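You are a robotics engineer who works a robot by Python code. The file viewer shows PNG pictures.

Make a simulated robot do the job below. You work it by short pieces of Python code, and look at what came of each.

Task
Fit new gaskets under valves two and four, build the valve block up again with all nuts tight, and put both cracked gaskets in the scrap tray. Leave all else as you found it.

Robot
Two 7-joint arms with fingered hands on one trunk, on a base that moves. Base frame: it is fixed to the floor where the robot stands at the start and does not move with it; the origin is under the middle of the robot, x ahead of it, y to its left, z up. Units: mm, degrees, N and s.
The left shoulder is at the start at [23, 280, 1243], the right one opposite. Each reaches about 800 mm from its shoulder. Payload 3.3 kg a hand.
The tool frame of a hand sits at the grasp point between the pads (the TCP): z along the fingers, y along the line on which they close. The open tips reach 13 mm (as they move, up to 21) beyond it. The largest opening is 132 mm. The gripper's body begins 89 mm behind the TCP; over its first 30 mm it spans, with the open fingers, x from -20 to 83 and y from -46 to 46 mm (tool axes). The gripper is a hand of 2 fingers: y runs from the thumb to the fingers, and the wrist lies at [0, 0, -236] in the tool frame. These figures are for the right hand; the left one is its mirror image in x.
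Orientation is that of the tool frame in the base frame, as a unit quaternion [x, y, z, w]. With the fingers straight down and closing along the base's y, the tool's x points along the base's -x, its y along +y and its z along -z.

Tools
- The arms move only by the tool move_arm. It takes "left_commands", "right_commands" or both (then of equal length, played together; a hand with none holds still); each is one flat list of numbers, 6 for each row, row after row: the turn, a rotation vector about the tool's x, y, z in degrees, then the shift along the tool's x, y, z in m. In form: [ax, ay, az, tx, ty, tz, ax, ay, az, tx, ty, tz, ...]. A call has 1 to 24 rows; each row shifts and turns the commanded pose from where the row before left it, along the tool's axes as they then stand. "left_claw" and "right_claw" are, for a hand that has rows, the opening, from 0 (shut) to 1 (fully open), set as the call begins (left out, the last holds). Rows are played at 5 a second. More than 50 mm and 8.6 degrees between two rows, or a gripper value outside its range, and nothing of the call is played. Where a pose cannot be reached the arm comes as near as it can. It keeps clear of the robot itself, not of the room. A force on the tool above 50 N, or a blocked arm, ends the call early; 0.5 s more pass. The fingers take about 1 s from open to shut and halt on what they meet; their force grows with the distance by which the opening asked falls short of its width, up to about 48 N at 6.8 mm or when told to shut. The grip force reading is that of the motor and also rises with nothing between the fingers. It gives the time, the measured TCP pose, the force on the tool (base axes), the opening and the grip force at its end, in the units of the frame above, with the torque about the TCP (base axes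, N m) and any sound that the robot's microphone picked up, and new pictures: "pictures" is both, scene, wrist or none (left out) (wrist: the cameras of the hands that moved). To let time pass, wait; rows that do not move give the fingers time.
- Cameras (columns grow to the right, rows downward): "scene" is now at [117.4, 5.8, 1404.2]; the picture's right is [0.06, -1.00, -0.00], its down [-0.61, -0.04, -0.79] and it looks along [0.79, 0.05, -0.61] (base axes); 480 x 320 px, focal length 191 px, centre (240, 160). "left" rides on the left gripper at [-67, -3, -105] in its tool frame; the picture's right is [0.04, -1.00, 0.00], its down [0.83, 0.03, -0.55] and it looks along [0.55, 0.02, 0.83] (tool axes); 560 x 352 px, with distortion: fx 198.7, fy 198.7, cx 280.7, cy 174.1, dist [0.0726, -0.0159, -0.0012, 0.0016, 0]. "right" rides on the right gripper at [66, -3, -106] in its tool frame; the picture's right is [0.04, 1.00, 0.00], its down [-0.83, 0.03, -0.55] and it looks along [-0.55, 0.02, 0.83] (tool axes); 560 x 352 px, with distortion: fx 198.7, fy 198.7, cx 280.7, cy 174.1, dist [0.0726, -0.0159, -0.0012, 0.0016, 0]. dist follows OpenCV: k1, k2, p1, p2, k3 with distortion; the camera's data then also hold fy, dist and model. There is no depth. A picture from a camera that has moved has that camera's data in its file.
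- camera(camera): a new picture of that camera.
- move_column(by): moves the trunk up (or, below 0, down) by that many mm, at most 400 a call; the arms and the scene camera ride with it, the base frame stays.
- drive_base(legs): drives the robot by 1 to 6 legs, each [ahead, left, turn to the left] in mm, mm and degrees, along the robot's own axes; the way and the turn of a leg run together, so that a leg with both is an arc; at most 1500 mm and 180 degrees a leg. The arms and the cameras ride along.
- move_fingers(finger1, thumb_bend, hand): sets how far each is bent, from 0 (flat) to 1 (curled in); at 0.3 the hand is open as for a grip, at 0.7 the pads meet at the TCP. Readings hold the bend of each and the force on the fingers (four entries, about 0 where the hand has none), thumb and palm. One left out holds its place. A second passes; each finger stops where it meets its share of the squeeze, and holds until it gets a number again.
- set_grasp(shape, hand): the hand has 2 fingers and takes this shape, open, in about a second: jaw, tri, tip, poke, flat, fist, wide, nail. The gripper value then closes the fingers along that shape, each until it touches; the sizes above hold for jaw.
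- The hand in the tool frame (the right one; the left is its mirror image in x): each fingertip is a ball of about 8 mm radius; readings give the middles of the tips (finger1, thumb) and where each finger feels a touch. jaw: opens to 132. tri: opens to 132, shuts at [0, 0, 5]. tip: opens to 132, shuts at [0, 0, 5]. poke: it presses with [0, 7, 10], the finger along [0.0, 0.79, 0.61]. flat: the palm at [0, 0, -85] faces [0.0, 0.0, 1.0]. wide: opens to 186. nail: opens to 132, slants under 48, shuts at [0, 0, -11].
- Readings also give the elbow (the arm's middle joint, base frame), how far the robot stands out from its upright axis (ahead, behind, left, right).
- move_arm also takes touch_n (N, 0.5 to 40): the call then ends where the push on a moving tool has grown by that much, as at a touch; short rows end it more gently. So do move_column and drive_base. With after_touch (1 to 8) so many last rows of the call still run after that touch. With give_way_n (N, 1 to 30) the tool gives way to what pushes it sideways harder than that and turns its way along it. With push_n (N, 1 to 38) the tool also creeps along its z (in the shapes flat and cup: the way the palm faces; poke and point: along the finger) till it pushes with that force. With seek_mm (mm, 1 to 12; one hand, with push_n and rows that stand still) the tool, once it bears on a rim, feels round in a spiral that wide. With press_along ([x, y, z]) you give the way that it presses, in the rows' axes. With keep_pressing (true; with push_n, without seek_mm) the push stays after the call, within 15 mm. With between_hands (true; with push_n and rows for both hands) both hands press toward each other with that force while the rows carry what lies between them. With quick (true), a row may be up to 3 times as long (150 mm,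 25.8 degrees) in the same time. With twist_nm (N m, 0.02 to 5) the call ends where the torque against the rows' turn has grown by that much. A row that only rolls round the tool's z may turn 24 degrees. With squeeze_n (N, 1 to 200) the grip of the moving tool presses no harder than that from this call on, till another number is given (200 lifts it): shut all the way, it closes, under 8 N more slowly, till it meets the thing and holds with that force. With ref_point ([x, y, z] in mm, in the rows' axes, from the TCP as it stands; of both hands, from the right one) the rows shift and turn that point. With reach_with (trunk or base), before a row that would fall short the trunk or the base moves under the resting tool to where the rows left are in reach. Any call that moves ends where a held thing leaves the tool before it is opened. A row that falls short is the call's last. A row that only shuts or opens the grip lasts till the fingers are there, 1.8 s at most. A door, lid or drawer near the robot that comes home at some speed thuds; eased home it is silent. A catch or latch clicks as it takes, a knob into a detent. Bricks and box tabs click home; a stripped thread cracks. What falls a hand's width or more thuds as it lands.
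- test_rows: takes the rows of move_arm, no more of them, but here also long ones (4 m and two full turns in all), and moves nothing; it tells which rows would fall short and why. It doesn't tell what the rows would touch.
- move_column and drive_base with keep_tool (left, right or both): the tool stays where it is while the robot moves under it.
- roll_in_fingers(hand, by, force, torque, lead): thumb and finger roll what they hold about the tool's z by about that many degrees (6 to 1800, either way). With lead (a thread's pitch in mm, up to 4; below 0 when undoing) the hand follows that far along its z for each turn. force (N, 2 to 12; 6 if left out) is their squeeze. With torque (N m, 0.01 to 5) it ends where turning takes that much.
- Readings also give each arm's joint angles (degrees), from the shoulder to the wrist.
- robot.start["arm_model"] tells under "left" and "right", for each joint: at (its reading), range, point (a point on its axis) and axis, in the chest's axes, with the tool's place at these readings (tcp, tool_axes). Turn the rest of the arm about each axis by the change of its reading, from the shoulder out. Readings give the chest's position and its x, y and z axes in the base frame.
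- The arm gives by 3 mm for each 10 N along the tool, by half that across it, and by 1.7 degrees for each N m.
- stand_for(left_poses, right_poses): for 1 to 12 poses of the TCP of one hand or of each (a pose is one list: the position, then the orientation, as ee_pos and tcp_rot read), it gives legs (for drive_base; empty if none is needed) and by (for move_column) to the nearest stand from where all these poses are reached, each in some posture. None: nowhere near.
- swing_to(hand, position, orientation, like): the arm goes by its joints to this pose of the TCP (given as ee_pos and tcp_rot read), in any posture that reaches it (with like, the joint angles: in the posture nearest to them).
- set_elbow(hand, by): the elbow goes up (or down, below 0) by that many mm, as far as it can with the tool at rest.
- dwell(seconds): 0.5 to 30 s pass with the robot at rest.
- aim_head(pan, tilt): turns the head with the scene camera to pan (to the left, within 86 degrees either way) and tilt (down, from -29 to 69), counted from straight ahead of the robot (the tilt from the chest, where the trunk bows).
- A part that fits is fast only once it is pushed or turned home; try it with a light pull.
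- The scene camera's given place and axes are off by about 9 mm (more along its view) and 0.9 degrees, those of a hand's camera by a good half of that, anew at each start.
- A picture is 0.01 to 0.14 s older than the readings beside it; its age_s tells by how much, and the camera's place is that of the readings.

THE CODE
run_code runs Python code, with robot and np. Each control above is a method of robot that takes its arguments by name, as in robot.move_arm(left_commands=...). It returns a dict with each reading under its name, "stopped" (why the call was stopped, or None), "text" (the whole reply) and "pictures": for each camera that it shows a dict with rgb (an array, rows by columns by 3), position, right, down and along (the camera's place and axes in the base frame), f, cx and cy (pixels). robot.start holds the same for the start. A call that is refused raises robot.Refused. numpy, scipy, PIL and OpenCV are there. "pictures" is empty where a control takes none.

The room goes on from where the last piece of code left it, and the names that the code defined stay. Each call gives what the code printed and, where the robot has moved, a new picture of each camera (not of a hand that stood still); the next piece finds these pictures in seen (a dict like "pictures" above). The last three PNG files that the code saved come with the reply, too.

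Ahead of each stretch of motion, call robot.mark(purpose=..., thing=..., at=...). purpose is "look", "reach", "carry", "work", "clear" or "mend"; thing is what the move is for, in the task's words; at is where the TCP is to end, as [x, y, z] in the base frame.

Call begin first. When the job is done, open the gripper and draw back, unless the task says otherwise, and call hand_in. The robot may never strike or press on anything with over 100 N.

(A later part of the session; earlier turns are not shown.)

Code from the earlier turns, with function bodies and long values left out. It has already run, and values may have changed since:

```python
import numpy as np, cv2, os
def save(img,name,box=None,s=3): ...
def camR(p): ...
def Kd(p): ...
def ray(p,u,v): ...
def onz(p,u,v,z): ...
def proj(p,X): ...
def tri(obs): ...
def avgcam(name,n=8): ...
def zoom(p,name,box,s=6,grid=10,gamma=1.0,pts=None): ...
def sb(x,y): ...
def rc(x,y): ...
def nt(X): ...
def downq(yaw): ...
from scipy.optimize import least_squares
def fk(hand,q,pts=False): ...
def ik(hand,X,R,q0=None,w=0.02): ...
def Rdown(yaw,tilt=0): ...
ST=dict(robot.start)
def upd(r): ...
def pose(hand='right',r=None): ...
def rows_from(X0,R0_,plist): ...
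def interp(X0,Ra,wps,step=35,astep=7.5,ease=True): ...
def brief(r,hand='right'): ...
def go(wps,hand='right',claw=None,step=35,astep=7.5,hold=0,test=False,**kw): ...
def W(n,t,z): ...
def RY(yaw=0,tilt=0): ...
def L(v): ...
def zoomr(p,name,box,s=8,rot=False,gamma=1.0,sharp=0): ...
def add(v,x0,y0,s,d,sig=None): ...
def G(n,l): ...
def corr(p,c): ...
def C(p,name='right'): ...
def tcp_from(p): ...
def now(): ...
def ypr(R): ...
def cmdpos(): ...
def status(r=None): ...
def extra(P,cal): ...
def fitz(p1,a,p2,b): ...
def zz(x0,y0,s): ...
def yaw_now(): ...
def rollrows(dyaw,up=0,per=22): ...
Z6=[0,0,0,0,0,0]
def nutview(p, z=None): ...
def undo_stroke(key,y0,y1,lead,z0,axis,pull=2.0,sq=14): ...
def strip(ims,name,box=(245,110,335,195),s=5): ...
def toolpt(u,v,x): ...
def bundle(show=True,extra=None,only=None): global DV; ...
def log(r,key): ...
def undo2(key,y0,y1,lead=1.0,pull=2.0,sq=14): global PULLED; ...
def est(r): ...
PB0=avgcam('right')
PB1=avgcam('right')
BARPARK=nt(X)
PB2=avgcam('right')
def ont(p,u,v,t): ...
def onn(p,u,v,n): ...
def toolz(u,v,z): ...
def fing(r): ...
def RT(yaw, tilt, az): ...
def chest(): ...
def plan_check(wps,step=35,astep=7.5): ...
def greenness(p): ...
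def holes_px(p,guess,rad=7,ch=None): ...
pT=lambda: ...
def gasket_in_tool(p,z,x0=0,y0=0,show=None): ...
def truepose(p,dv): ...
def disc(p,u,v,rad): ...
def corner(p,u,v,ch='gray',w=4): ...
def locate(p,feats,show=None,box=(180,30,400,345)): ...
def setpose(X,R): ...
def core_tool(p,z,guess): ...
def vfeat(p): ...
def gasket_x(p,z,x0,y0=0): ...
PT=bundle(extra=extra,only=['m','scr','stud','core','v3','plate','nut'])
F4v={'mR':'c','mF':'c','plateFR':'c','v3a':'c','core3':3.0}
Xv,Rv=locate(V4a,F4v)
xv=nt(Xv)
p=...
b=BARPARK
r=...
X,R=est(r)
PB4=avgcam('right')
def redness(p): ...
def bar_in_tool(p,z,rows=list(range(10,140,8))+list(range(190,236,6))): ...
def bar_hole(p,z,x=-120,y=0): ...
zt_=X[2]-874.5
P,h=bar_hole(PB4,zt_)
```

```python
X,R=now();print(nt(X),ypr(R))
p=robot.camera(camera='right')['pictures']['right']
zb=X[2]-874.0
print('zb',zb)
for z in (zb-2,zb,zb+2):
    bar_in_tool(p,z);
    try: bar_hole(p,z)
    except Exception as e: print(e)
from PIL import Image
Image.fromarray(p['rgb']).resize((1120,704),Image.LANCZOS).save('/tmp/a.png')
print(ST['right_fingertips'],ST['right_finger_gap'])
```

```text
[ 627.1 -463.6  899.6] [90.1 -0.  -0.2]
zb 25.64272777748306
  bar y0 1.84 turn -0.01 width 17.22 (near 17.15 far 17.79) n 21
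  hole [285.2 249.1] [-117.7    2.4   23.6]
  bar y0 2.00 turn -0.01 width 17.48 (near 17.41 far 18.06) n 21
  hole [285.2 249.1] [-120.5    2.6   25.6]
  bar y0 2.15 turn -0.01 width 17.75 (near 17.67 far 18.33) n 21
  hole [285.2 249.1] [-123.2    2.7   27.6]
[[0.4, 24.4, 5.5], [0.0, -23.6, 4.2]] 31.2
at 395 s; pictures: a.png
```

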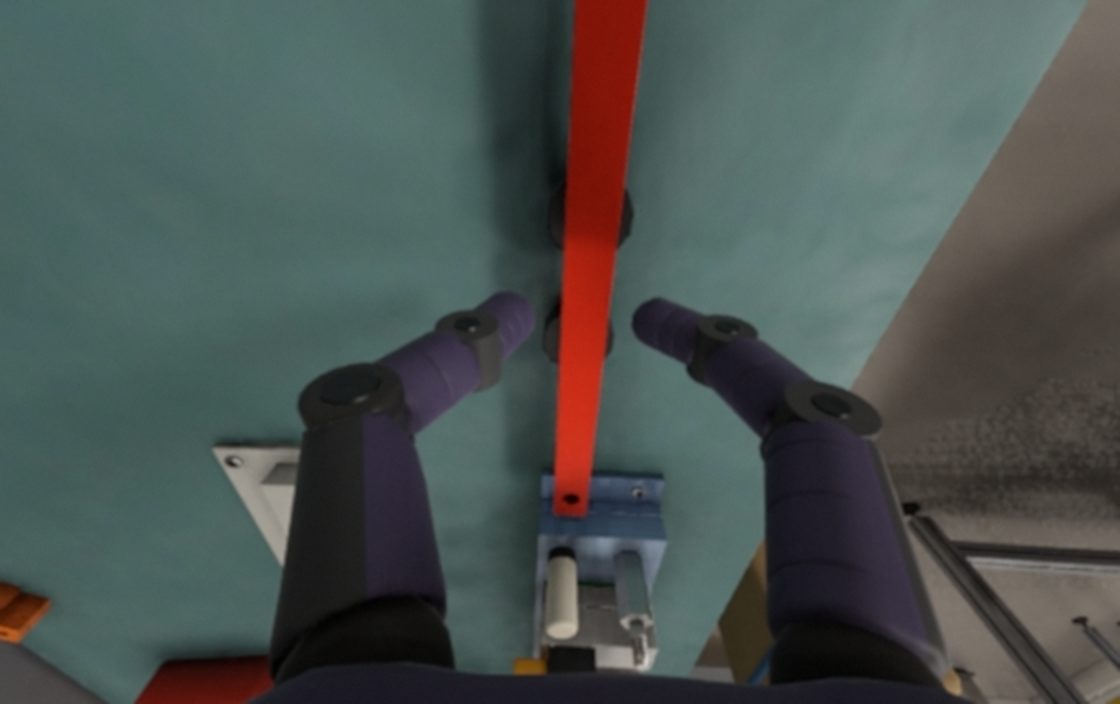

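```python
robot.mark(purpose='reach',thing='clamp bar',at=W(624.9,-463,876).tolist())
dz=23.8
rows=[0,0,0,-0.0007,0.0016,0.008, 0,0,0,-0.0003,0.0005,0.007, 0,0,0,0,0,0.005, 0,0,0,0,0,0.0038]
r=upd(robot.move_arm(right_commands=rows,touch_n=4,pictures='wrist'));brief(r);fing(r)
p=r['pictures']['right'];X,R=now();print(nt(X))
bar_in_tool(p,X[2]-874);bar_hole(p,X[2]-874)
```

```text
t 396.0 stop None | X [ 730.2 -266.5  876.4] nt [ 624.4 -462.9  876.4] ypr [106.6   0.   -0.2] F [0.1, 0.6, 0.3] M [0.0, 0.03, -0.02] gap 31.2 gf 0.1 {}
    [0.61, 0.61] tips [[0.4, 24.4, 5.5], [0.0, -23.6, 4.2]] touch None ff [0.0, 0.0, 0.1, 0.0, 0.1, 0.1] Fm None
[ 624.7 -462.7  877.1]
  bar y0 -0.59 turn -0.06 width 17.81 (near 17.67 far 18.18) n 20
  hole [282.8 270.5] [-122.     0.1    3.1]
at 396 s; pictures: scene, right
```

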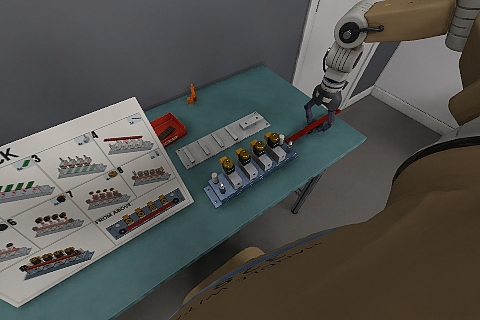

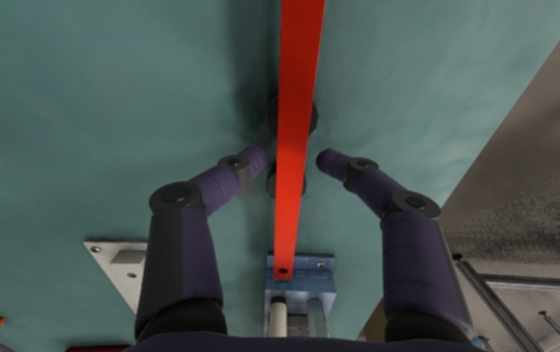

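```python
r=upd(robot.move_arm(right_commands=Z6*2,right_claw=0.0,squeeze_n=20,pictures='wrist'));brief(r);fing(r)
p=r['pictures']['right'];bar_in_tool(p,2);bar_hole(p,2)
PB5=p
```

```text
t 397.4 stop None | X [ 730.2 -266.5  876.1] nt [ 624.4 -462.9  876.1] ypr [106.6   0.   -0.2] F [0.4, -0.7, -0.1] M [0.0, -0.01, -0.03] gap 12.5 gf 20.3 {}
    [0.66, 0.67] tips [[-0.1, 15.5, 4.6], [0.2, -13.0, 3.5]] touch [[-0.7, 11.4, 4.9], [0.5, -6.8, 4.0]] ff [18.3, 0.0, 0.0, 0.0, 18.2, 0.1] Fm [0.29, -0.03, 0.22]
  bar y0 1.70 turn -0.05 width 17.72 (near 17.57 far 18.00) n 21
  hole [285.3 271. ] [-120.7    2.4    2. ]
at 397 s; pictures: scene, right
```

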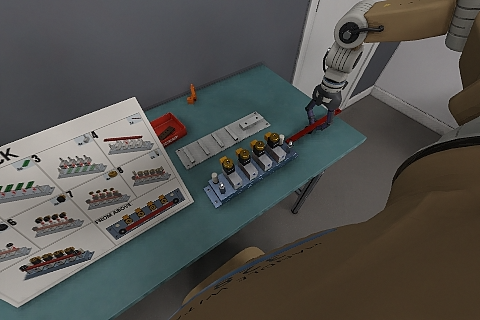

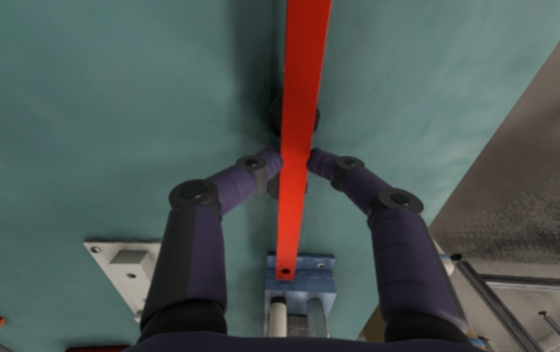

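```python
robot.mark(purpose='carry',thing='clamp bar',at=W(591,-178,922).tolist())
X,R=est(r)
Rb=RY(88.9)
r=go([(W(624.5,-463,895),R,10),(W(624,-462,950),R,28),(W(620,-445,976),RY(89.8),28),(W(598,-300,986),RY(89.2),38),(W(592,-200,984),Rb,35),(W(590,-179,976),Rb,15),(W(589.5,-178.5,965),Rb,8)],hold=1,pictures='both');fing(r)
p=r['pictures']['right'];bar_in_tool(p,2);bar_hole(p,2);PB6=p
zoom(p,'/tmp/a.png',(160,0,420,352),3,gamma=.7)
print({k:nt(v).round(1).tolist() for k,v in PT.items()})
```

```text
t 402.0 stop None | X [616.   -3.5 963.8] nt [ 589.6 -178.3  963.8] ypr [105.5   0.1   0.5] F [-0.4, -0.1, -1.6] M [0.01, 0.01, 0.02] gap 12.5 gf 19.9 {}
    [0.66, 0.67] tips [[-0.1, 15.5, 4.6], [0.2, -13.0, 3.5]] touch [[0.4, 10.4, 5.2], [0.1, -7.9, 4.0]] ff [18.1, 0.1, 0.1, 0.1, 18.1, 0.0] Fm None
  bar y0 1.68 turn -0.08 width 17.43 (near 17.51 far 17.07) n 24
  hole [284.9 270.8] [-120.5    2.     2. ]
{'core1': [622.5, -100.9, 951.0], 'core2': [621.6, -153.2, 951.3], 'core3': [620.7, -205.5, 951.7], 'core4': [619.6, -257.2, 951.6], 'dot1': [575.8, -100.2, 905.2], 'dot2': [574.9, -152.5, 905.1], 'dot3': [573.8, -204.3, 905.5], 'dot4': [573.0, -256.3, 905.6], 'g1_0': [784.0, -162.5, 869.6], 'g1_1': [782.0, -149.1, 866.7], 'g1_2': [780.6, -139.6, 864.3], 'g1_3': [779.1, -129.8, 862.4], 'g1_4': [777.3, -116.3, 859.4], 'g2_0': [752.2, -206.4, 864.9], 'g2_1': [766.2, -206.8, 865.2], 'g2_2': [776.3, -206.9, 864.9], 'g2_3': [786.3, -207.0, 864.9], 'g2_4': [800.4, -207.1, 864.7], 'h1': [774.6, -322.5, 869.7], 'h2': [775.0, -272.0, 870.3], 'mF': [568.7, -316.1, 879.4], 'mR': [641.1, -317.3, 878.2], 'nutL': [593.2, -58.3, 935.9], 'nutR': [588.6, -298.6, 936.7], 'pin2f': [583.9, -152.8, 889.5], 'pin2r': [631.3, -154.2, 891.4], 'plateBL': [645.4, -21.0, 856.2], 'plateBR': [640.4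, -337.1, 854.0], 'plateFL': [573.5, -20.1, 854.1], 'plateFR': [568.4, -335.9, 855.3], 'plug1': [653.8, -110.2, 935.8], 'port2c': [607.4, -150.9, 874.4], 'port2f': [597.1, -151.0, 875.3], 'port2r': [617.6, -152.5, 877.9], 'rackBL': [823.2, -12.9, 855.4], 'rackBR': [818.1, -352.2, 855.5], 'rackFL': [735.3, -10.9, 852.5], 'rackFR': [728.8, -351.2, 853.7], 'scBL': [816.3, -22.7, 854.5], 'scBR': [809.4, -342.3, 856.8], 'scFL': [744.5, -21.0, 853.6], 'scFR': [738.7, -341.7, 854.9], 'scrF': [582.3, -326.7, 856.4], 'silL': [631.2, -59.2, 916.9], 'silR': [626.9, -299.4, 917.2], 'studL': [593.5, -59.1, 930.5], 'studR': [589.7, -299.0, 930.0], 'v1a': [576.6, -113.4, 912.0], 'v1b': [576.6, -87.1, 911.7], 'v3a': [574.8, -191.7, 912.4], 'v3b': [574.5, -217.5, 911.8]}
at 402 s; pictures: scene, right, a.png
```

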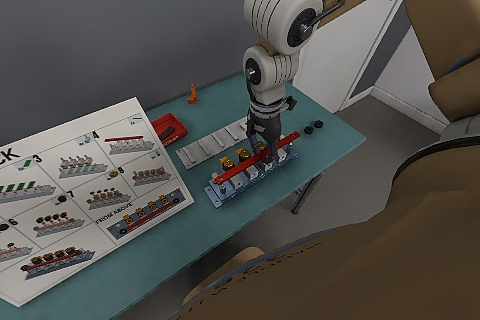

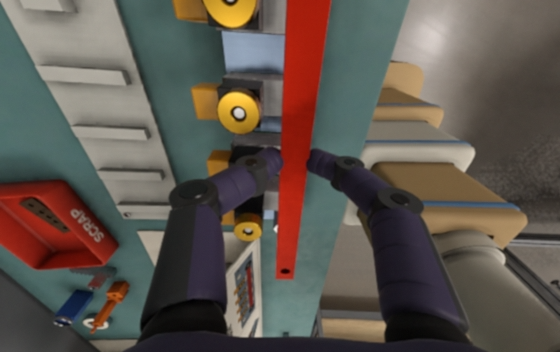

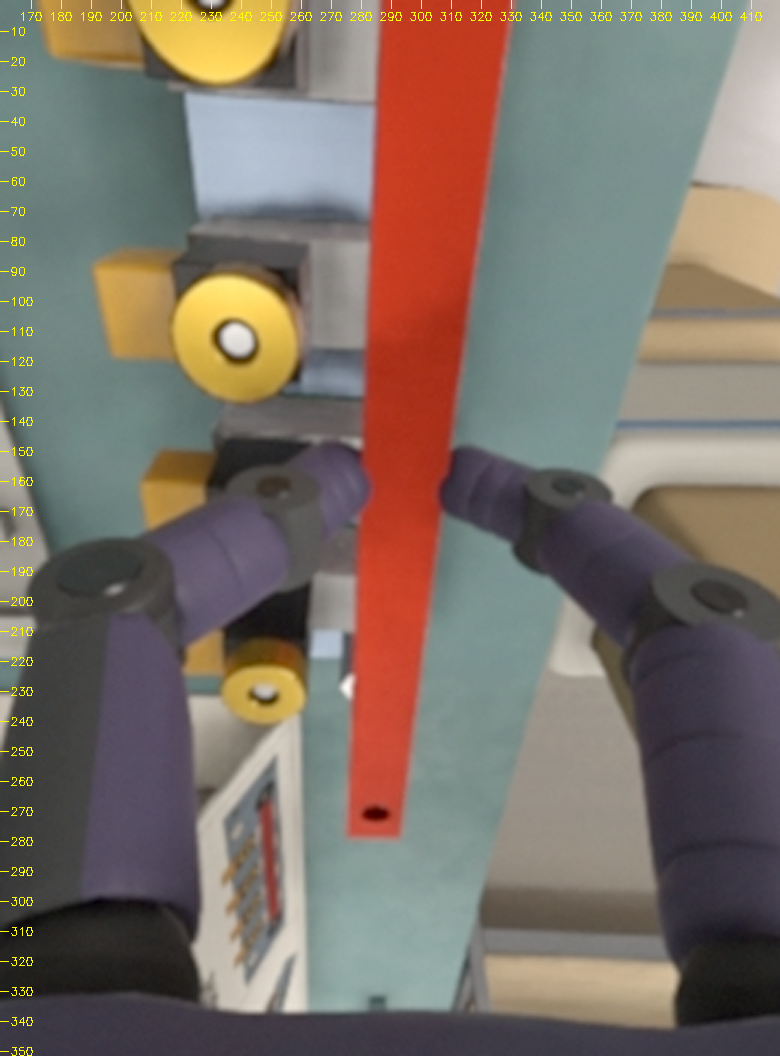

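```python
zoom(PB0,'/tmp/b.png',(160,0,420,352),3,gamma=.7)
zoom(PB1,'/tmp/c.png',(160,0,420,352),3,gamma=.7)
FB={'core3':3.1,'core1':3.1,'core4':3.1}
for p in (PB0,PB1,PB6):
    X_,R_=tcp_from(p);print('rep',nt(X_),ypr(R_))
    try: locate(p,FB)
    except Exception as e: print(e)
    bar_in_tool(p,2);bar_hole(p,2)
```

```text
rep [ 589.7 -179.   924.2] [89.   0.1 -0. ]
  located [590.3, -179.74, 924.76] [88.93, 0.06, -0.03] n 2 res [0.0, -0.1, -0.1, 0.1]
  bar y0 -0.26 turn 0.08 width 17.30 (near 17.32 far 17.36) n 19
  hole [281.  271.6] [-122.    -1.7    2. ]
rep [ 590.7 -179.   986.8] [89.   0.1 -0.1]
  located [590.04, -179.39, 986.59] [88.98, 0.13, -0.1] n 2 res [0.0, -0.0, 0.0, 0.0]
  bar y0 0.20 turn 0.02 width 17.02 (near 17.15 far 17.01) n 24
  hole [283.2 270. ] [-119.2    0.3    2. ]
rep [ 587.7 -177.9  963.7] [89.   0.   0.5]
  located [588.14, -178.3, 964.75] [88.95, -0.01, 0.46] n 2 res [0.0, -0.1, -0.0, 0.1]
  bar y0 1.68 turn -0.08 width 17.43 (near 17.51 far 17.07) n 24
  hole [284.9 270.8] [-120.5    2.     2. ]
at 402 s; pictures: b.png, c.png
```

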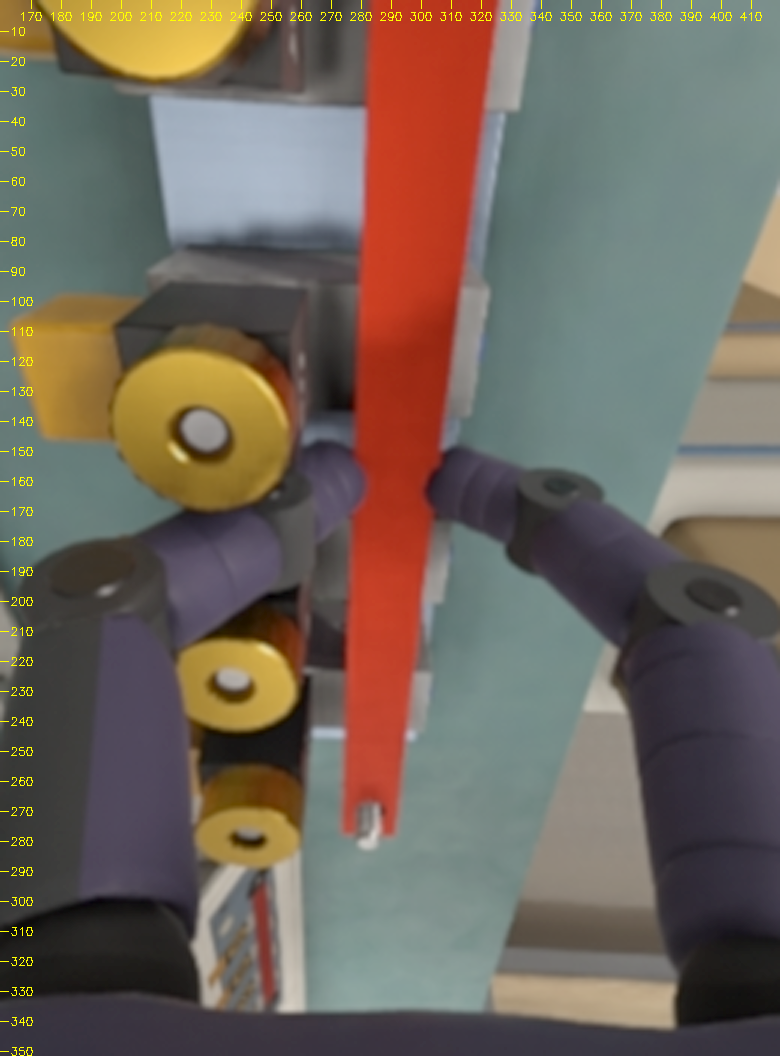

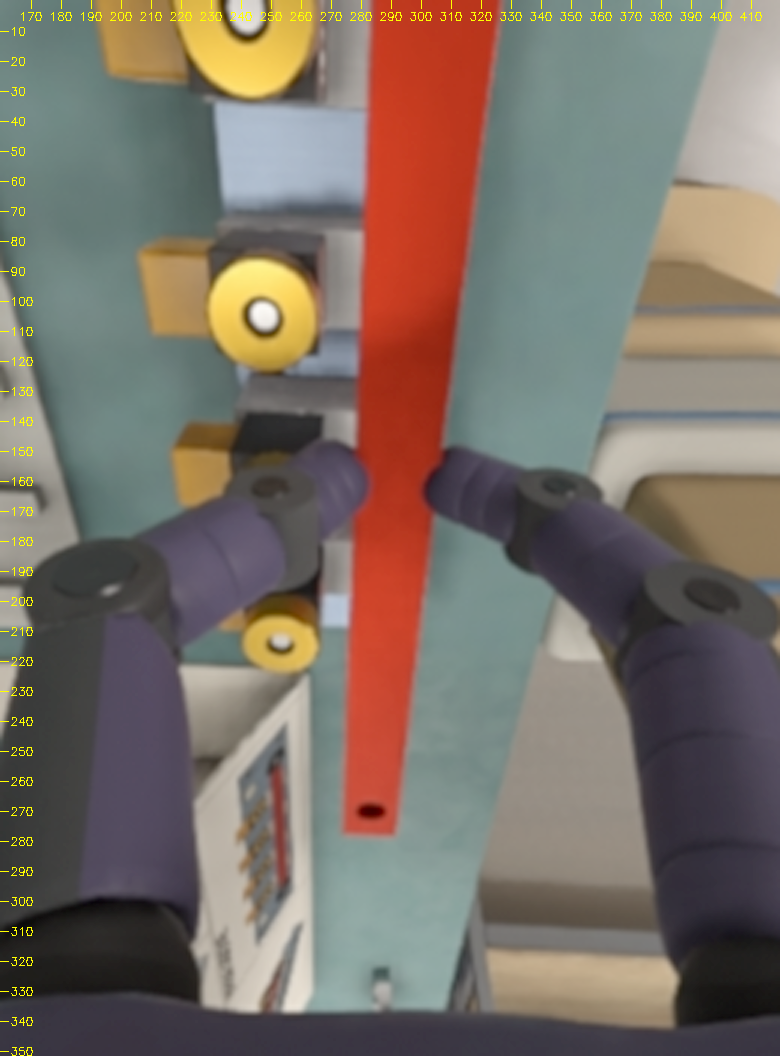

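```python
Xl,Rl=locate(PB6,FB)
Xl=(Xl*2+np.array(r['right_ee_pos']))/3;setpose(Xl,Rl)
Rb=RY(88.8)
r=go([(W(591.6,-179.9,955),Rb,6),(W(592.2,-180.2,946),Rb,5)],hold=1,pictures='both',touch_n=4);fing(r)
p=r['pictures']['right'];PB7=p
FB={'core3':3.1,'core1':3.1,'core2':3.1,'v3b':'c'}
X_,R_=tcp_from(p);print('rep',nt(X_),ypr(R_))
locate(p,{'core3':3.1,'core1':3.1});bar_in_tool(p,2);bar_hole(p,2)
zoom(p,'/tmp/a.png',(160,0,420,352),3,gamma=.7)
zoom(p,'/tmp/b.png',(245,220,325,300),10,gamma=.7)
```

```text
located [588.14, -178.3, 964.75] [88.95, -0.01, 0.46] n 2 res [0.0, -0.1, -0.0, 0.1]
t 403.2 stop None | X [618.9  -4.3 947.1] nt [ 592.2 -179.9  947.1] ypr [105.4   0.5   0.2] F [-0.1, -0.3, -1.6] M [-0.01, 0.0, -0.02] gap 12.5 gf 19.8 {}
    [0.66, 0.67] tips [[-0.1, 15.5, 4.6], [0.2, -13.0, 3.5]] touch [[-0.4, 9.7, 4.5], [0.2, -7.7, 4.3]] ff [18.1, 0.1, 0.0, 0.1, 18.0, 0.0] Fm None
rep [ 591.5 -180.5  946.7] [89.   0.3  0.1]
  located [591.64, -180.34, 947.14] [88.99, 0.28, 0.07] n 2 res [-0.0, -0.0, 0.1, 0.0]
  bar y0 1.59 turn -0.02 width 17.46 (near 17.34 far 17.39) n 22
  hole [284.9 270.8] [-120.4    2.     2. ]
at 403 s; pictures: scene, right, a.png, b.png
```

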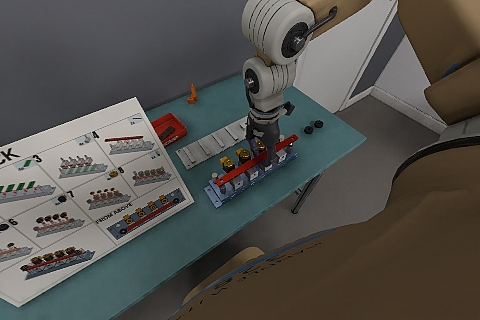

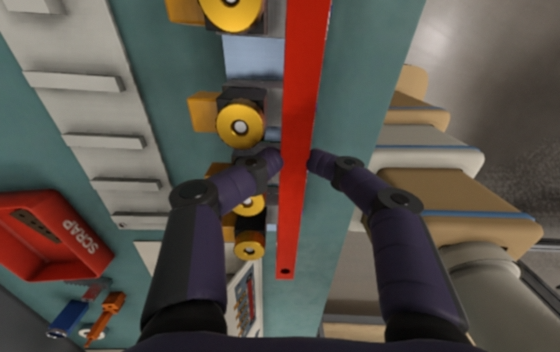

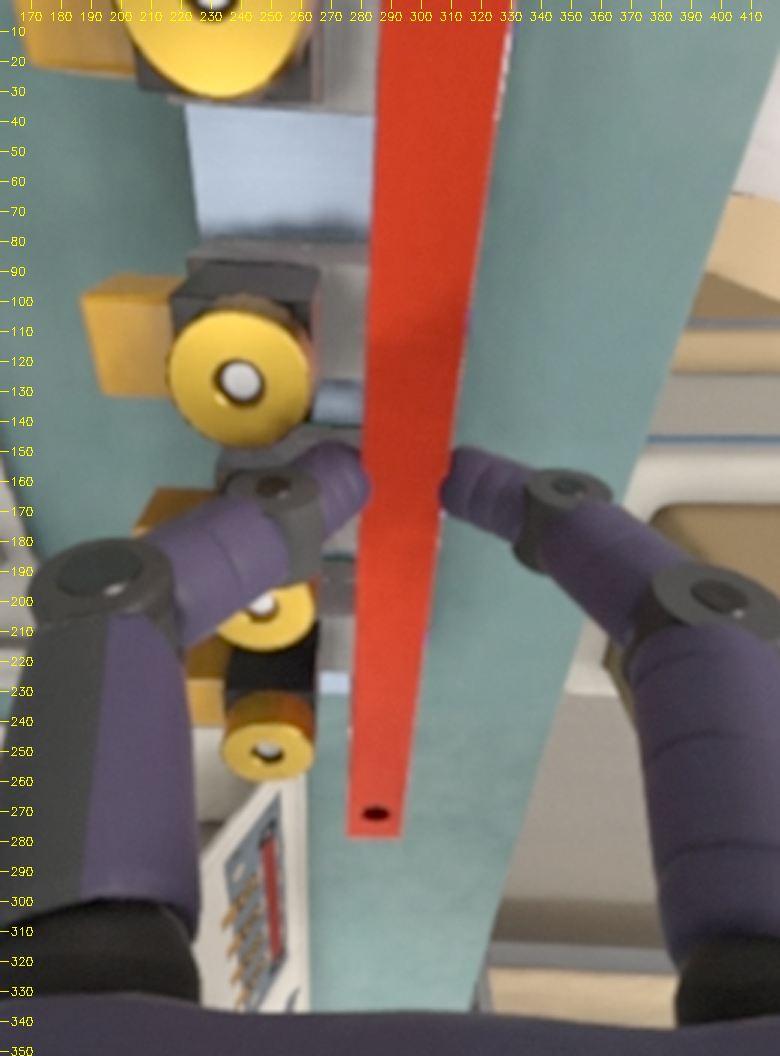

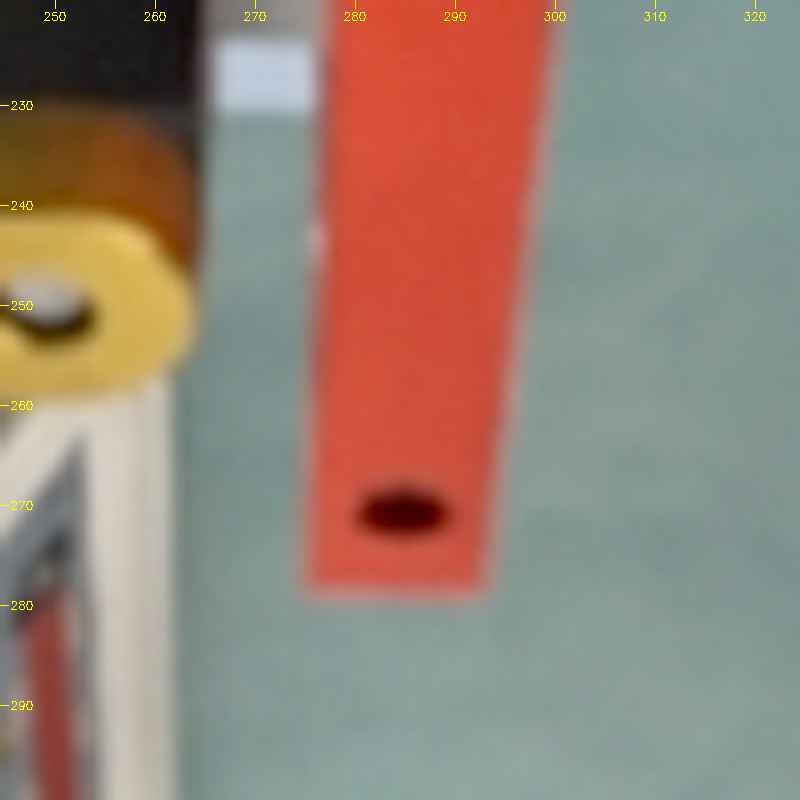

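```python
Xl,Rl=locate(PB7,{'core3':3.1,'core1':3.1});setpose(Xl,Rl)
Rb=RY(88.87)
r=go([(W(592.1,-180.2,944.5),Rb,3),(W(592.1,-180.2,933),Rb,1.7)],hold=1,pictures='both',touch_n=3);fing(r)
p=r['pictures']['right'];PB8=p
X_,R_=tcp_from(p);print('rep',nt(X_),ypr(R_))
locate(p,{'core3':3.1,'core1':3.1});bar_in_tool(p,2);bar_hole(p,2)
zoom(p,'/tmp/a.png',(160,0,420,352),3,gamma=.7)
zoom(p,'/tmp/b.png',(245,220,325,300),10,gamma=.7)
```

```text
located [591.64, -180.34, 947.14] [88.99, 0.28, 0.07] n 2 res [-0.0, -0.0, 0.1, 0.0]
t 405.1 stop None | X [618.8  -3.3 931.1] nt [ 592.4 -178.9  931.1] ypr [105.4  -0.1  -0.1] F [-0.8, 0.5, -0.5] M [0.01, 0.02, 0.0] gap 12.5 gf 19.3 {}
    [0.66, 0.67] tips [[-0.1, 15.5, 4.6], [0.2, -13.0, 3.5]] touch [[-0.4, 9.7, 6.0], [-0.5, -8.4, 4.0]] ff [18.1, 0.1, 0.0, 0.0, 18.2, 0.0] Fm None
rep [ 593.1 -179.9  933.5] [89.  -0.1 -0.2]
  located [592.42, -179.56, 933.54] [88.96, -0.08, -0.23] n 2 res [0.1, 0.0, -0.1, 0.0]
  bar y0 1.43 turn -0.00 width 17.50 (near 17.64 far 17.35) n 18
  hole [286.5 272. ] [-122.3    3.6    2. ]
at 405 s; pictures: scene, right, a.png, b.png
```

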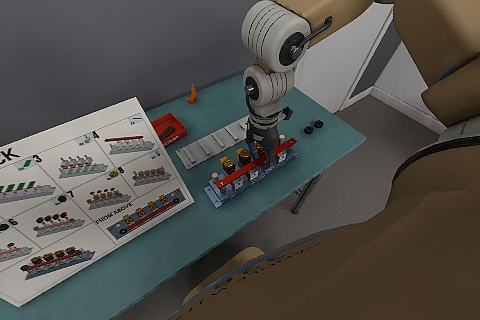

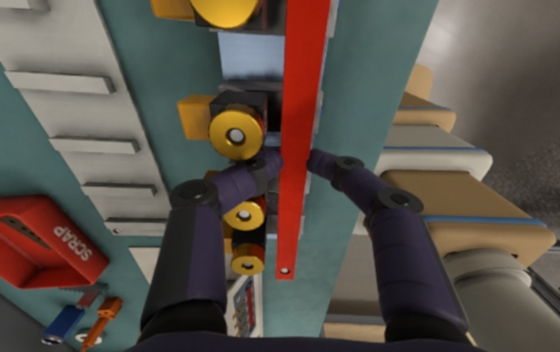

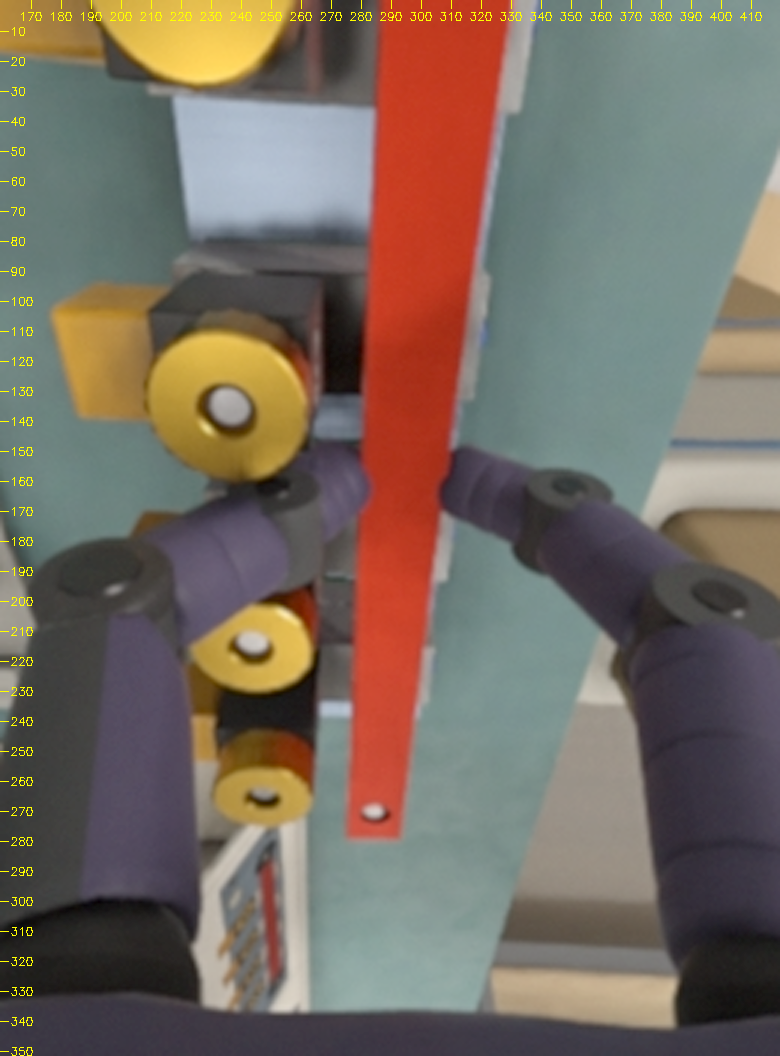

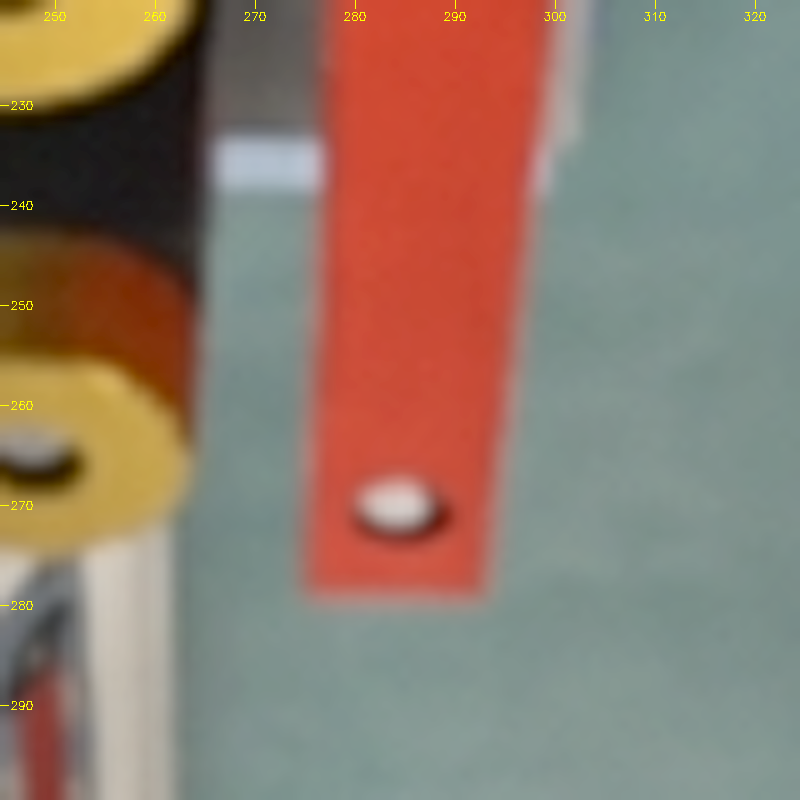

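```python
r=upd(robot.move_arm(right_commands=[0,0,0,0,0,0.003]*2+[0,0,0,0,0,0.0015]*6,touch_n=5,pictures='both'));brief(r);fing(r)
p=r['pictures']['right'];PB9=p
X_,R_=tcp_from(p);print('rep',nt(X_),ypr(R_))
locate(p,{'core3':3.1,'core1':3.1});bar_in_tool(p,2)
zoom(p,'/tmp/a.png',(160,0,420,352),3,gamma=.7)
zoom(r['pictures']['scene'],'/tmp/b.png',(190,110,340,220),7,gamma=.7)
```

```text
t 407.4 stop stopped in row 8 (right hand): the force on the tool changed by as much as was asked; the commanded pose now lies on the row's line, as far along as the tool got | X [618.5  -4.4 921.8] nt [ 591.8 -179.9  921.8] ypr [105.4  -0.1  -0.1] F [-0.9, 1.2, -0.2] M [-0.01, -0.02, 0.01] gap 13.1 gf 19.6 {}
    [0.66, 0.67] tips [[-0.1, 15.5, 4.6], [0.2, -13.0, 3.5]] touch [[0.2, 9.5, 5.1], [0.1, -8.2, 4.0]] ff [20.0, 0.1, 0.0, 0.0, 20.4, 0.1] Fm None
rep [ 591.9 -179.3  921. ] [89.  -0.1 -0.2]
  located [592.29, -180.66, 922.82] [89.03, -0.13, -0.17] n 2 res [-0.0, -0.1, 0.0, 0.1]
  bar y0 1.04 turn 0.00 width 17.61 (near 17.72 far 17.57) n 18
at 407 s; pictures: scene, right, a.png, b.png
```

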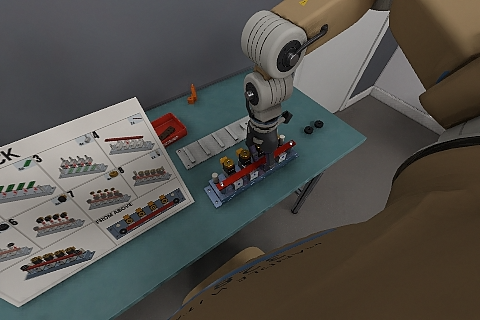

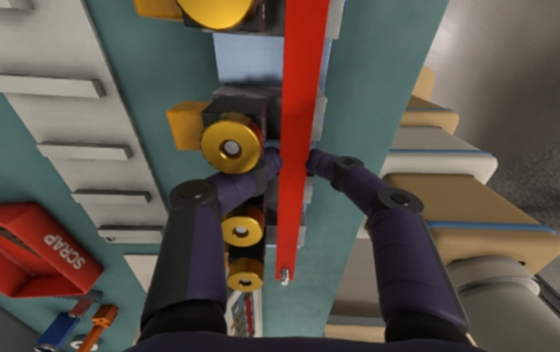

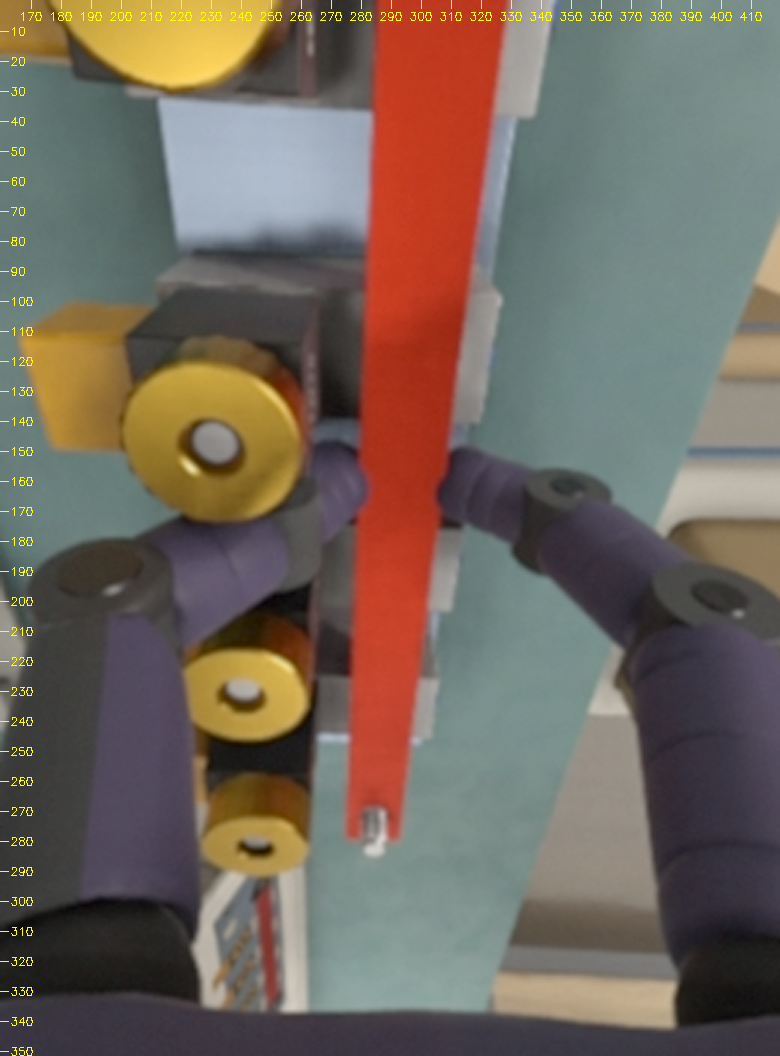

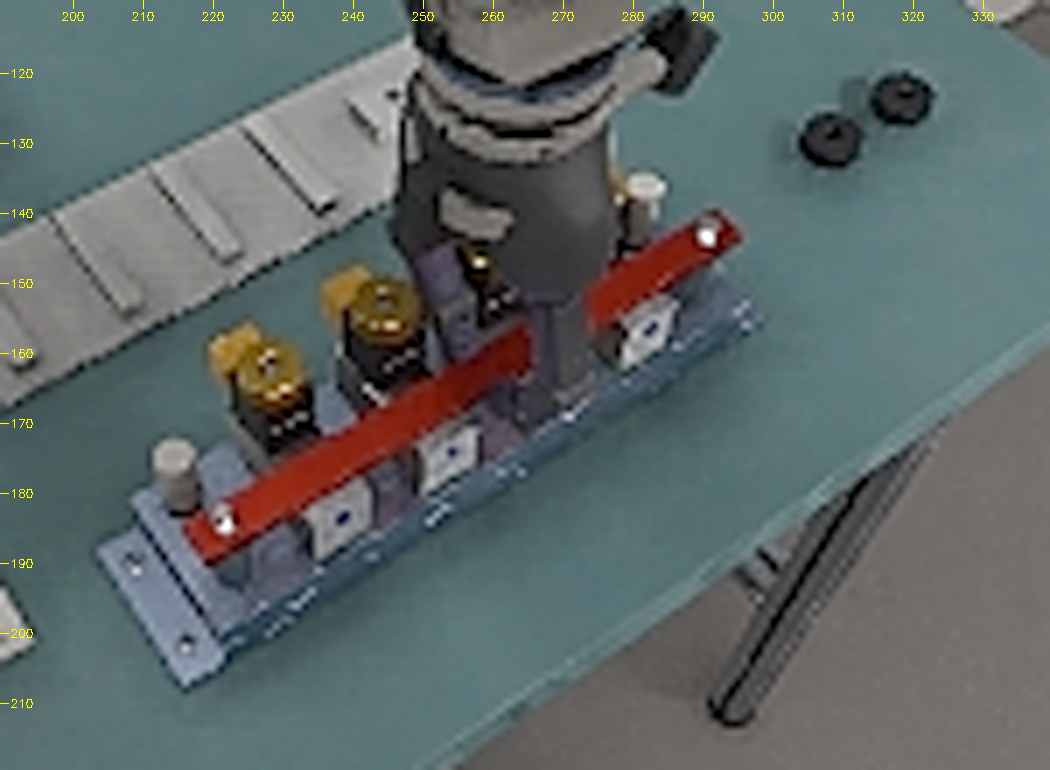

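```python
robot.mark(purpose='clear',thing='clamp bar',at=W(592,-180,985).tolist())
X,R=est(r)
r=upd(robot.move_arm(right_commands=Z6*2,right_claw=29/132));brief(r);fing(r)
robot.mark(purpose='reach',thing='right clamp nut',at=W(625.3,-437.5,866).tolist())
r=go([(W(591.7,-180,935),R,8),(W(591.5,-180,968),R,18),(W(592,-205,988),RY(89),30),(W(600,-320,988),RY(89.5),40)]);
r=go([(W(618,-410,965),RY(90),38),(W(624.5,-434,925),RY(90),30),(W(625.3,-437.5,893),RY(90),16)],claw=42/132,hold=1,pictures='both');fing(r)
p=r['pictures']['right'];PN0=p
zoom(p,'/tmp/a.png',(200,20,400,240),4,gamma=.5)
zoom(r['pictures']['scene'],'/tmp/b.png',(190,100,340,220),7,gamma=.7)
zoom(r['pictures']['scene'],'/tmp/c.png',(0,90,200,310),5,gamma=.9)
```

```text
t 408.5 stop None | X [618.6  -4.4 921.3] nt [ 591.9 -179.9  921.3] ypr [105.4  -0.1  -0.1] F [0.5, -0.7, -0.1] M [0.0, -0.03, 0.01] gap 29.6 gf 0.1 {}
    [0.61, 0.61] tips [[-0.1, 23.5, 5.1], [0.4, -22.9, 6.0]] touch None ff [0.0, 0.0, 0.1, 0.0, 0.0, 0.0] Fm [0.02, 0.41, 0.12]
t 411.6 stop None | X [ 665.8 -134.7  984.7] nt [ 600.1 -318.3  984.7] ypr [105.9   0.   -0.2] F [0.0, -0.5, -0.1] M [0.0, -0.01, 0.01] gap 29.2 gf 0.0 {}
t 413.8 stop None | X [ 724.3 -243.5  894.5] nt [ 625.3 -439.2  894.5] ypr [106.6  -0.1  -0.1] F [0.8, 0.2, -0.4] M [0.02, 0.01, 0.02] gap 41.9 gf 0.0 {}
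    [0.57, 0.58] tips [[-0.2, 28.3, 5.4], [0.5, -28.9, 3.9]] touch None ff [0.0, 0.0, 0.0, 0.0, 0.1, 0.1] Fm None
at 414 s; pictures: scene, right, a.png, b.png, c.png
```

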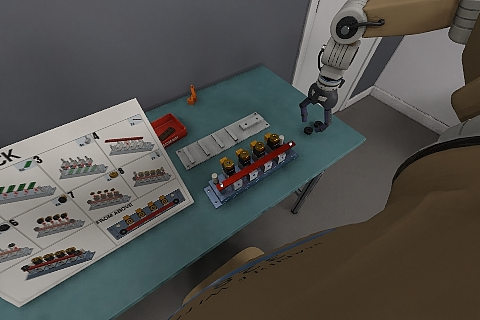

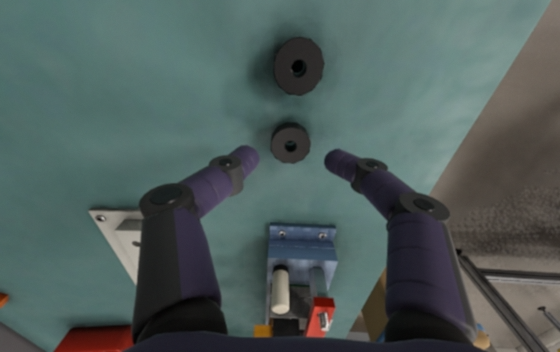

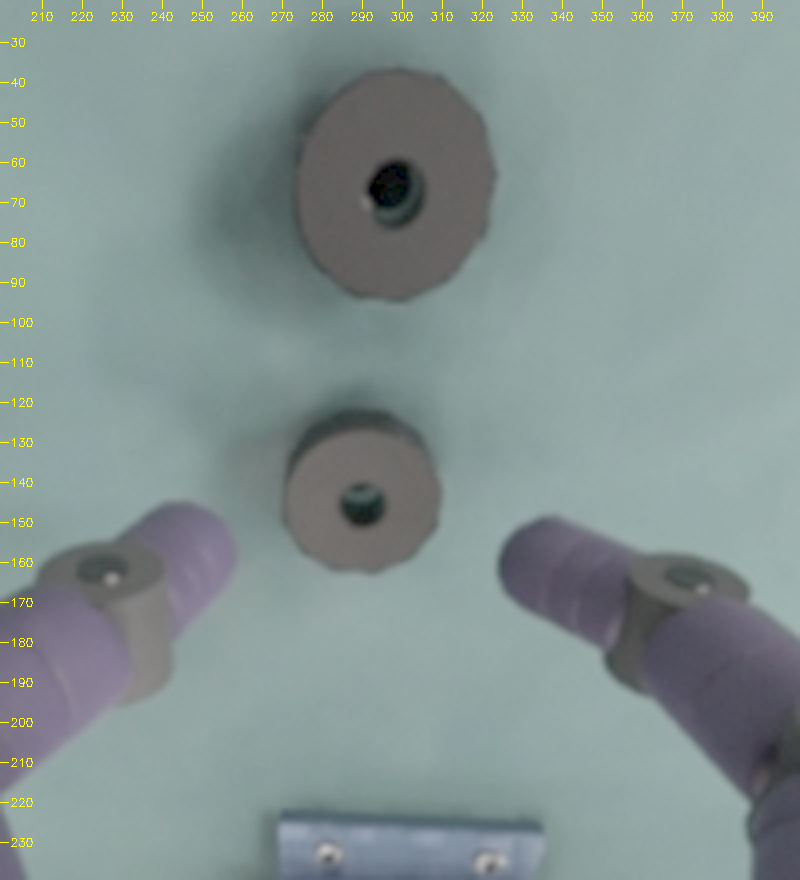

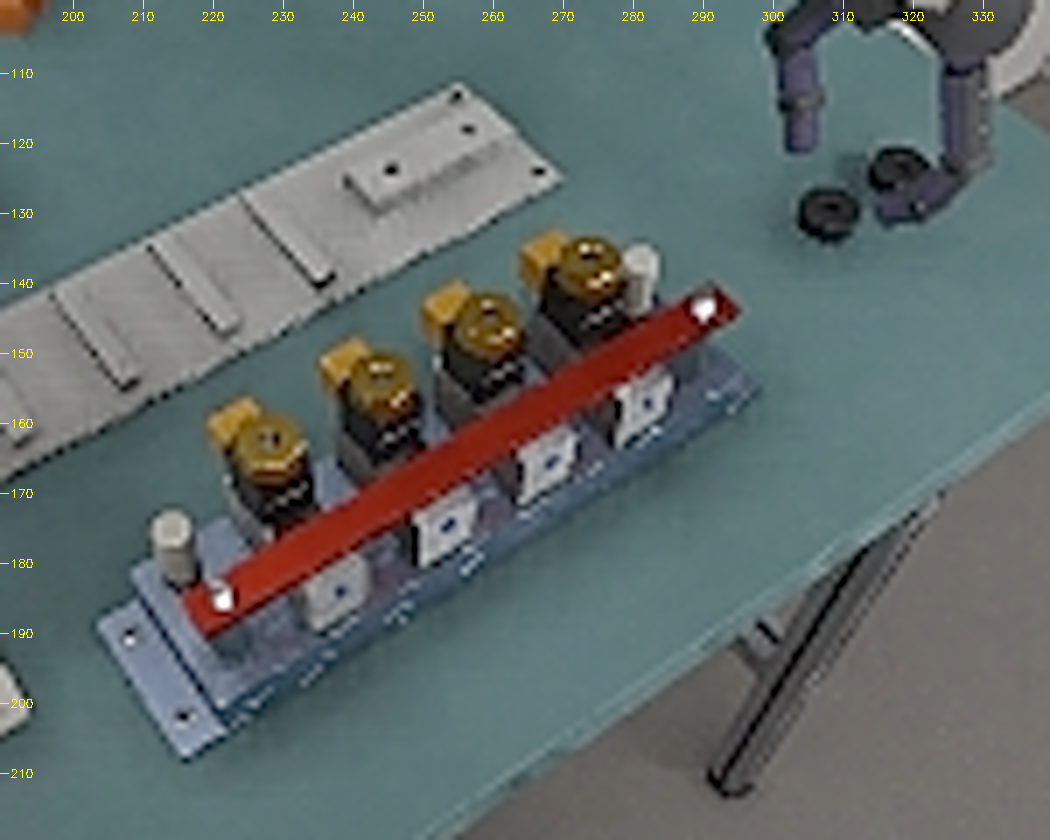

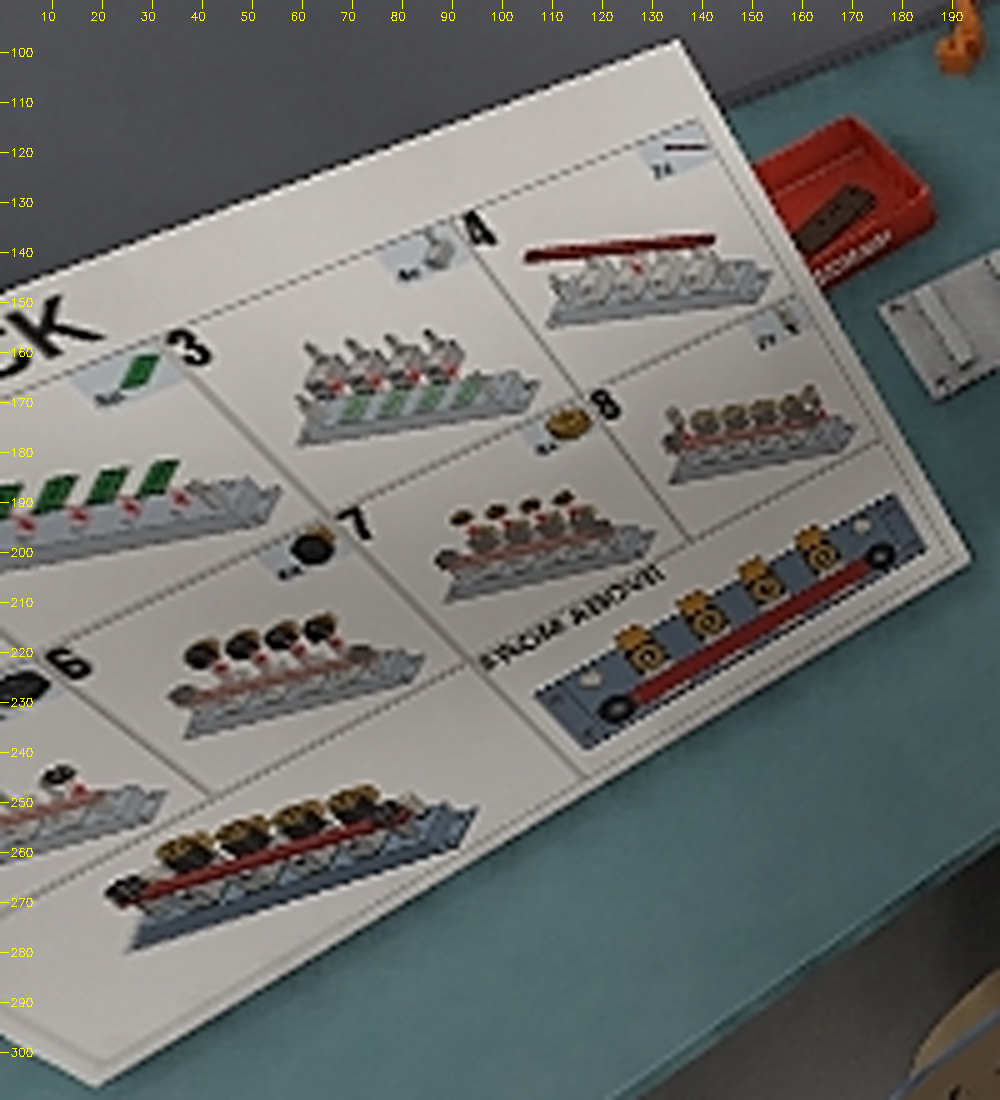

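```python
import cv2
def nutfit(p,u,v,ztool,show=None,rad=14.7):
    # fit the top face: hole rim (radius ~4.4) and the outer rim on the side away from the camera
    g=p['rgb'].astype(float);G=g[...,1]-0*g[...,0]
    from scipy.ndimage import map_coordinates
    c=toolz(u,v,ztool)
    out=[];inn=[]
    for it in range(2):
        out=[];inn=[]
        for a in np.radians(np.arange(0,360,10)):
            rr=np.arange(1.5,20,.1)
            P=np.c_[c[0]+rr*np.cos(a),c[1]+rr*np.sin(a),np.full(len(rr),ztool)]
            uv=proj(pT(),P);s=map_coordinates(G,[uv[:,1],uv[:,0]],order=1)
            d=np.gradient(np.convolve(s,np.ones(7)/7,'same'))
            m=(rr>12)&(rr<18.5);i=np.argmax(np.where(m,d,-1e9));out.append([*P[i,:2],a,d[i]])
            m=(rr>2.5)&(rr<6.5);i=np.argmax(np.where(m,d,-1e9));inn.append([*P[i,:2],a,d[i]])
        out=np.array(out);inn=np.array(inn)
        o=out[np.cos(out[:,2])<0.05]
        s=least_squares(lambda q:np.hypot(o[:,0]-q[0],o[:,1]-q[1])-q[2],[c[0],c[1],rad],loss='soft_l1',f_scale=.3)
        s2=least_squares(lambda q:np.hypot(inn[:,0]-q[0],inn[:,1]-q[1])-q[2],[c[0],c[1],4.4],loss='soft_l1',f_scale=.3)
        c=np.array([s.x[0],s.x[1],ztool])
    print('  outer',s.x.round(2),'inner',s2.x.round(2))
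    return s.x,s2.x
X,R=est(r);print(nt(X))
for zt in (26,28,30):
    print(zt,toolz(290.2,145.5,zt),toolz(298.6,67.5,zt));nutfit(PN0,290.2,145.5,zt)
print('ref',toolz(291.8,164.5,0),toolz(291.8,164.5,-.5))
```

```text
[ 625.  -439.1  895.1]
26 [ 0.1  0.1 26. ] [50.   1.7 26. ]
  outer [ 0.1 -0.2 14.9] inner [-0.1  0.1  4.5]
28 [-0.8  0.3 28. ] [49.8  1.8 28. ]
  outer [-0.8 -0.1 15.2] inner [-1.1  0.2  4.5]
30 [-1.7  0.4 30. ] [49.6  2.  30. ]
  outer [-1.8  0.1 15.4] inner [-2.   0.4  4.6]
ref [-0.6  0.4  0. ] [-0.3  0.3 -0.5]
at 414 s; pictures: none, as the robot has not moved
```

```python
rows=[0,0,0,-0.0004,0,0.011, 0,0,0,-0.0002,0,0.009, 0,0,0,0,0,0.005, 0,0,0,0,0,0.003]
r=upd(robot.move_arm(right_commands=rows,touch_n=4,pictures='wrist'));brief(r);fing(r)
p=r['pictures']['right'];PN1=p;X,R=est(r);print(nt(X),nutview(p))
for zt in (-2,0,2):
    print(zt);nutfit(p,*nutview(p),zt)
zoom(p,'/tmp/a.png',(240,60,345,210),6,gamma=.5)
```

```text
t 415.4 stop None | X [ 724.6 -241.9  866.9] nt [ 626.1 -437.7  866.9] ypr [106.6  -0.1  -0.1] F [0.0, 0.1, -0.7] M [0.02, 0.0, 0.03] gap 41.9 gf 0.1 {}
    [0.57, 0.58] tips [[-0.2, 28.3, 5.4], [0.5, -28.9, 3.9]] touch None ff [0.1, 0.0, 0.0, 0.0, 0.0, 0.1] Fm None
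[ 626.4 -437.7  867.4] [293.1 164.8]
-2
  outer [ 0.7  1.1 14.9] inner [0.1 1.5 4.2]
0
  outer [-0.5  1.3 15.2] inner [-0.9  1.6  4.3]
2
  outer [-1.7  1.5 15.4] inner [-2.3  1.8  4.3]
at 415 s; pictures: scene, right, a.png
```

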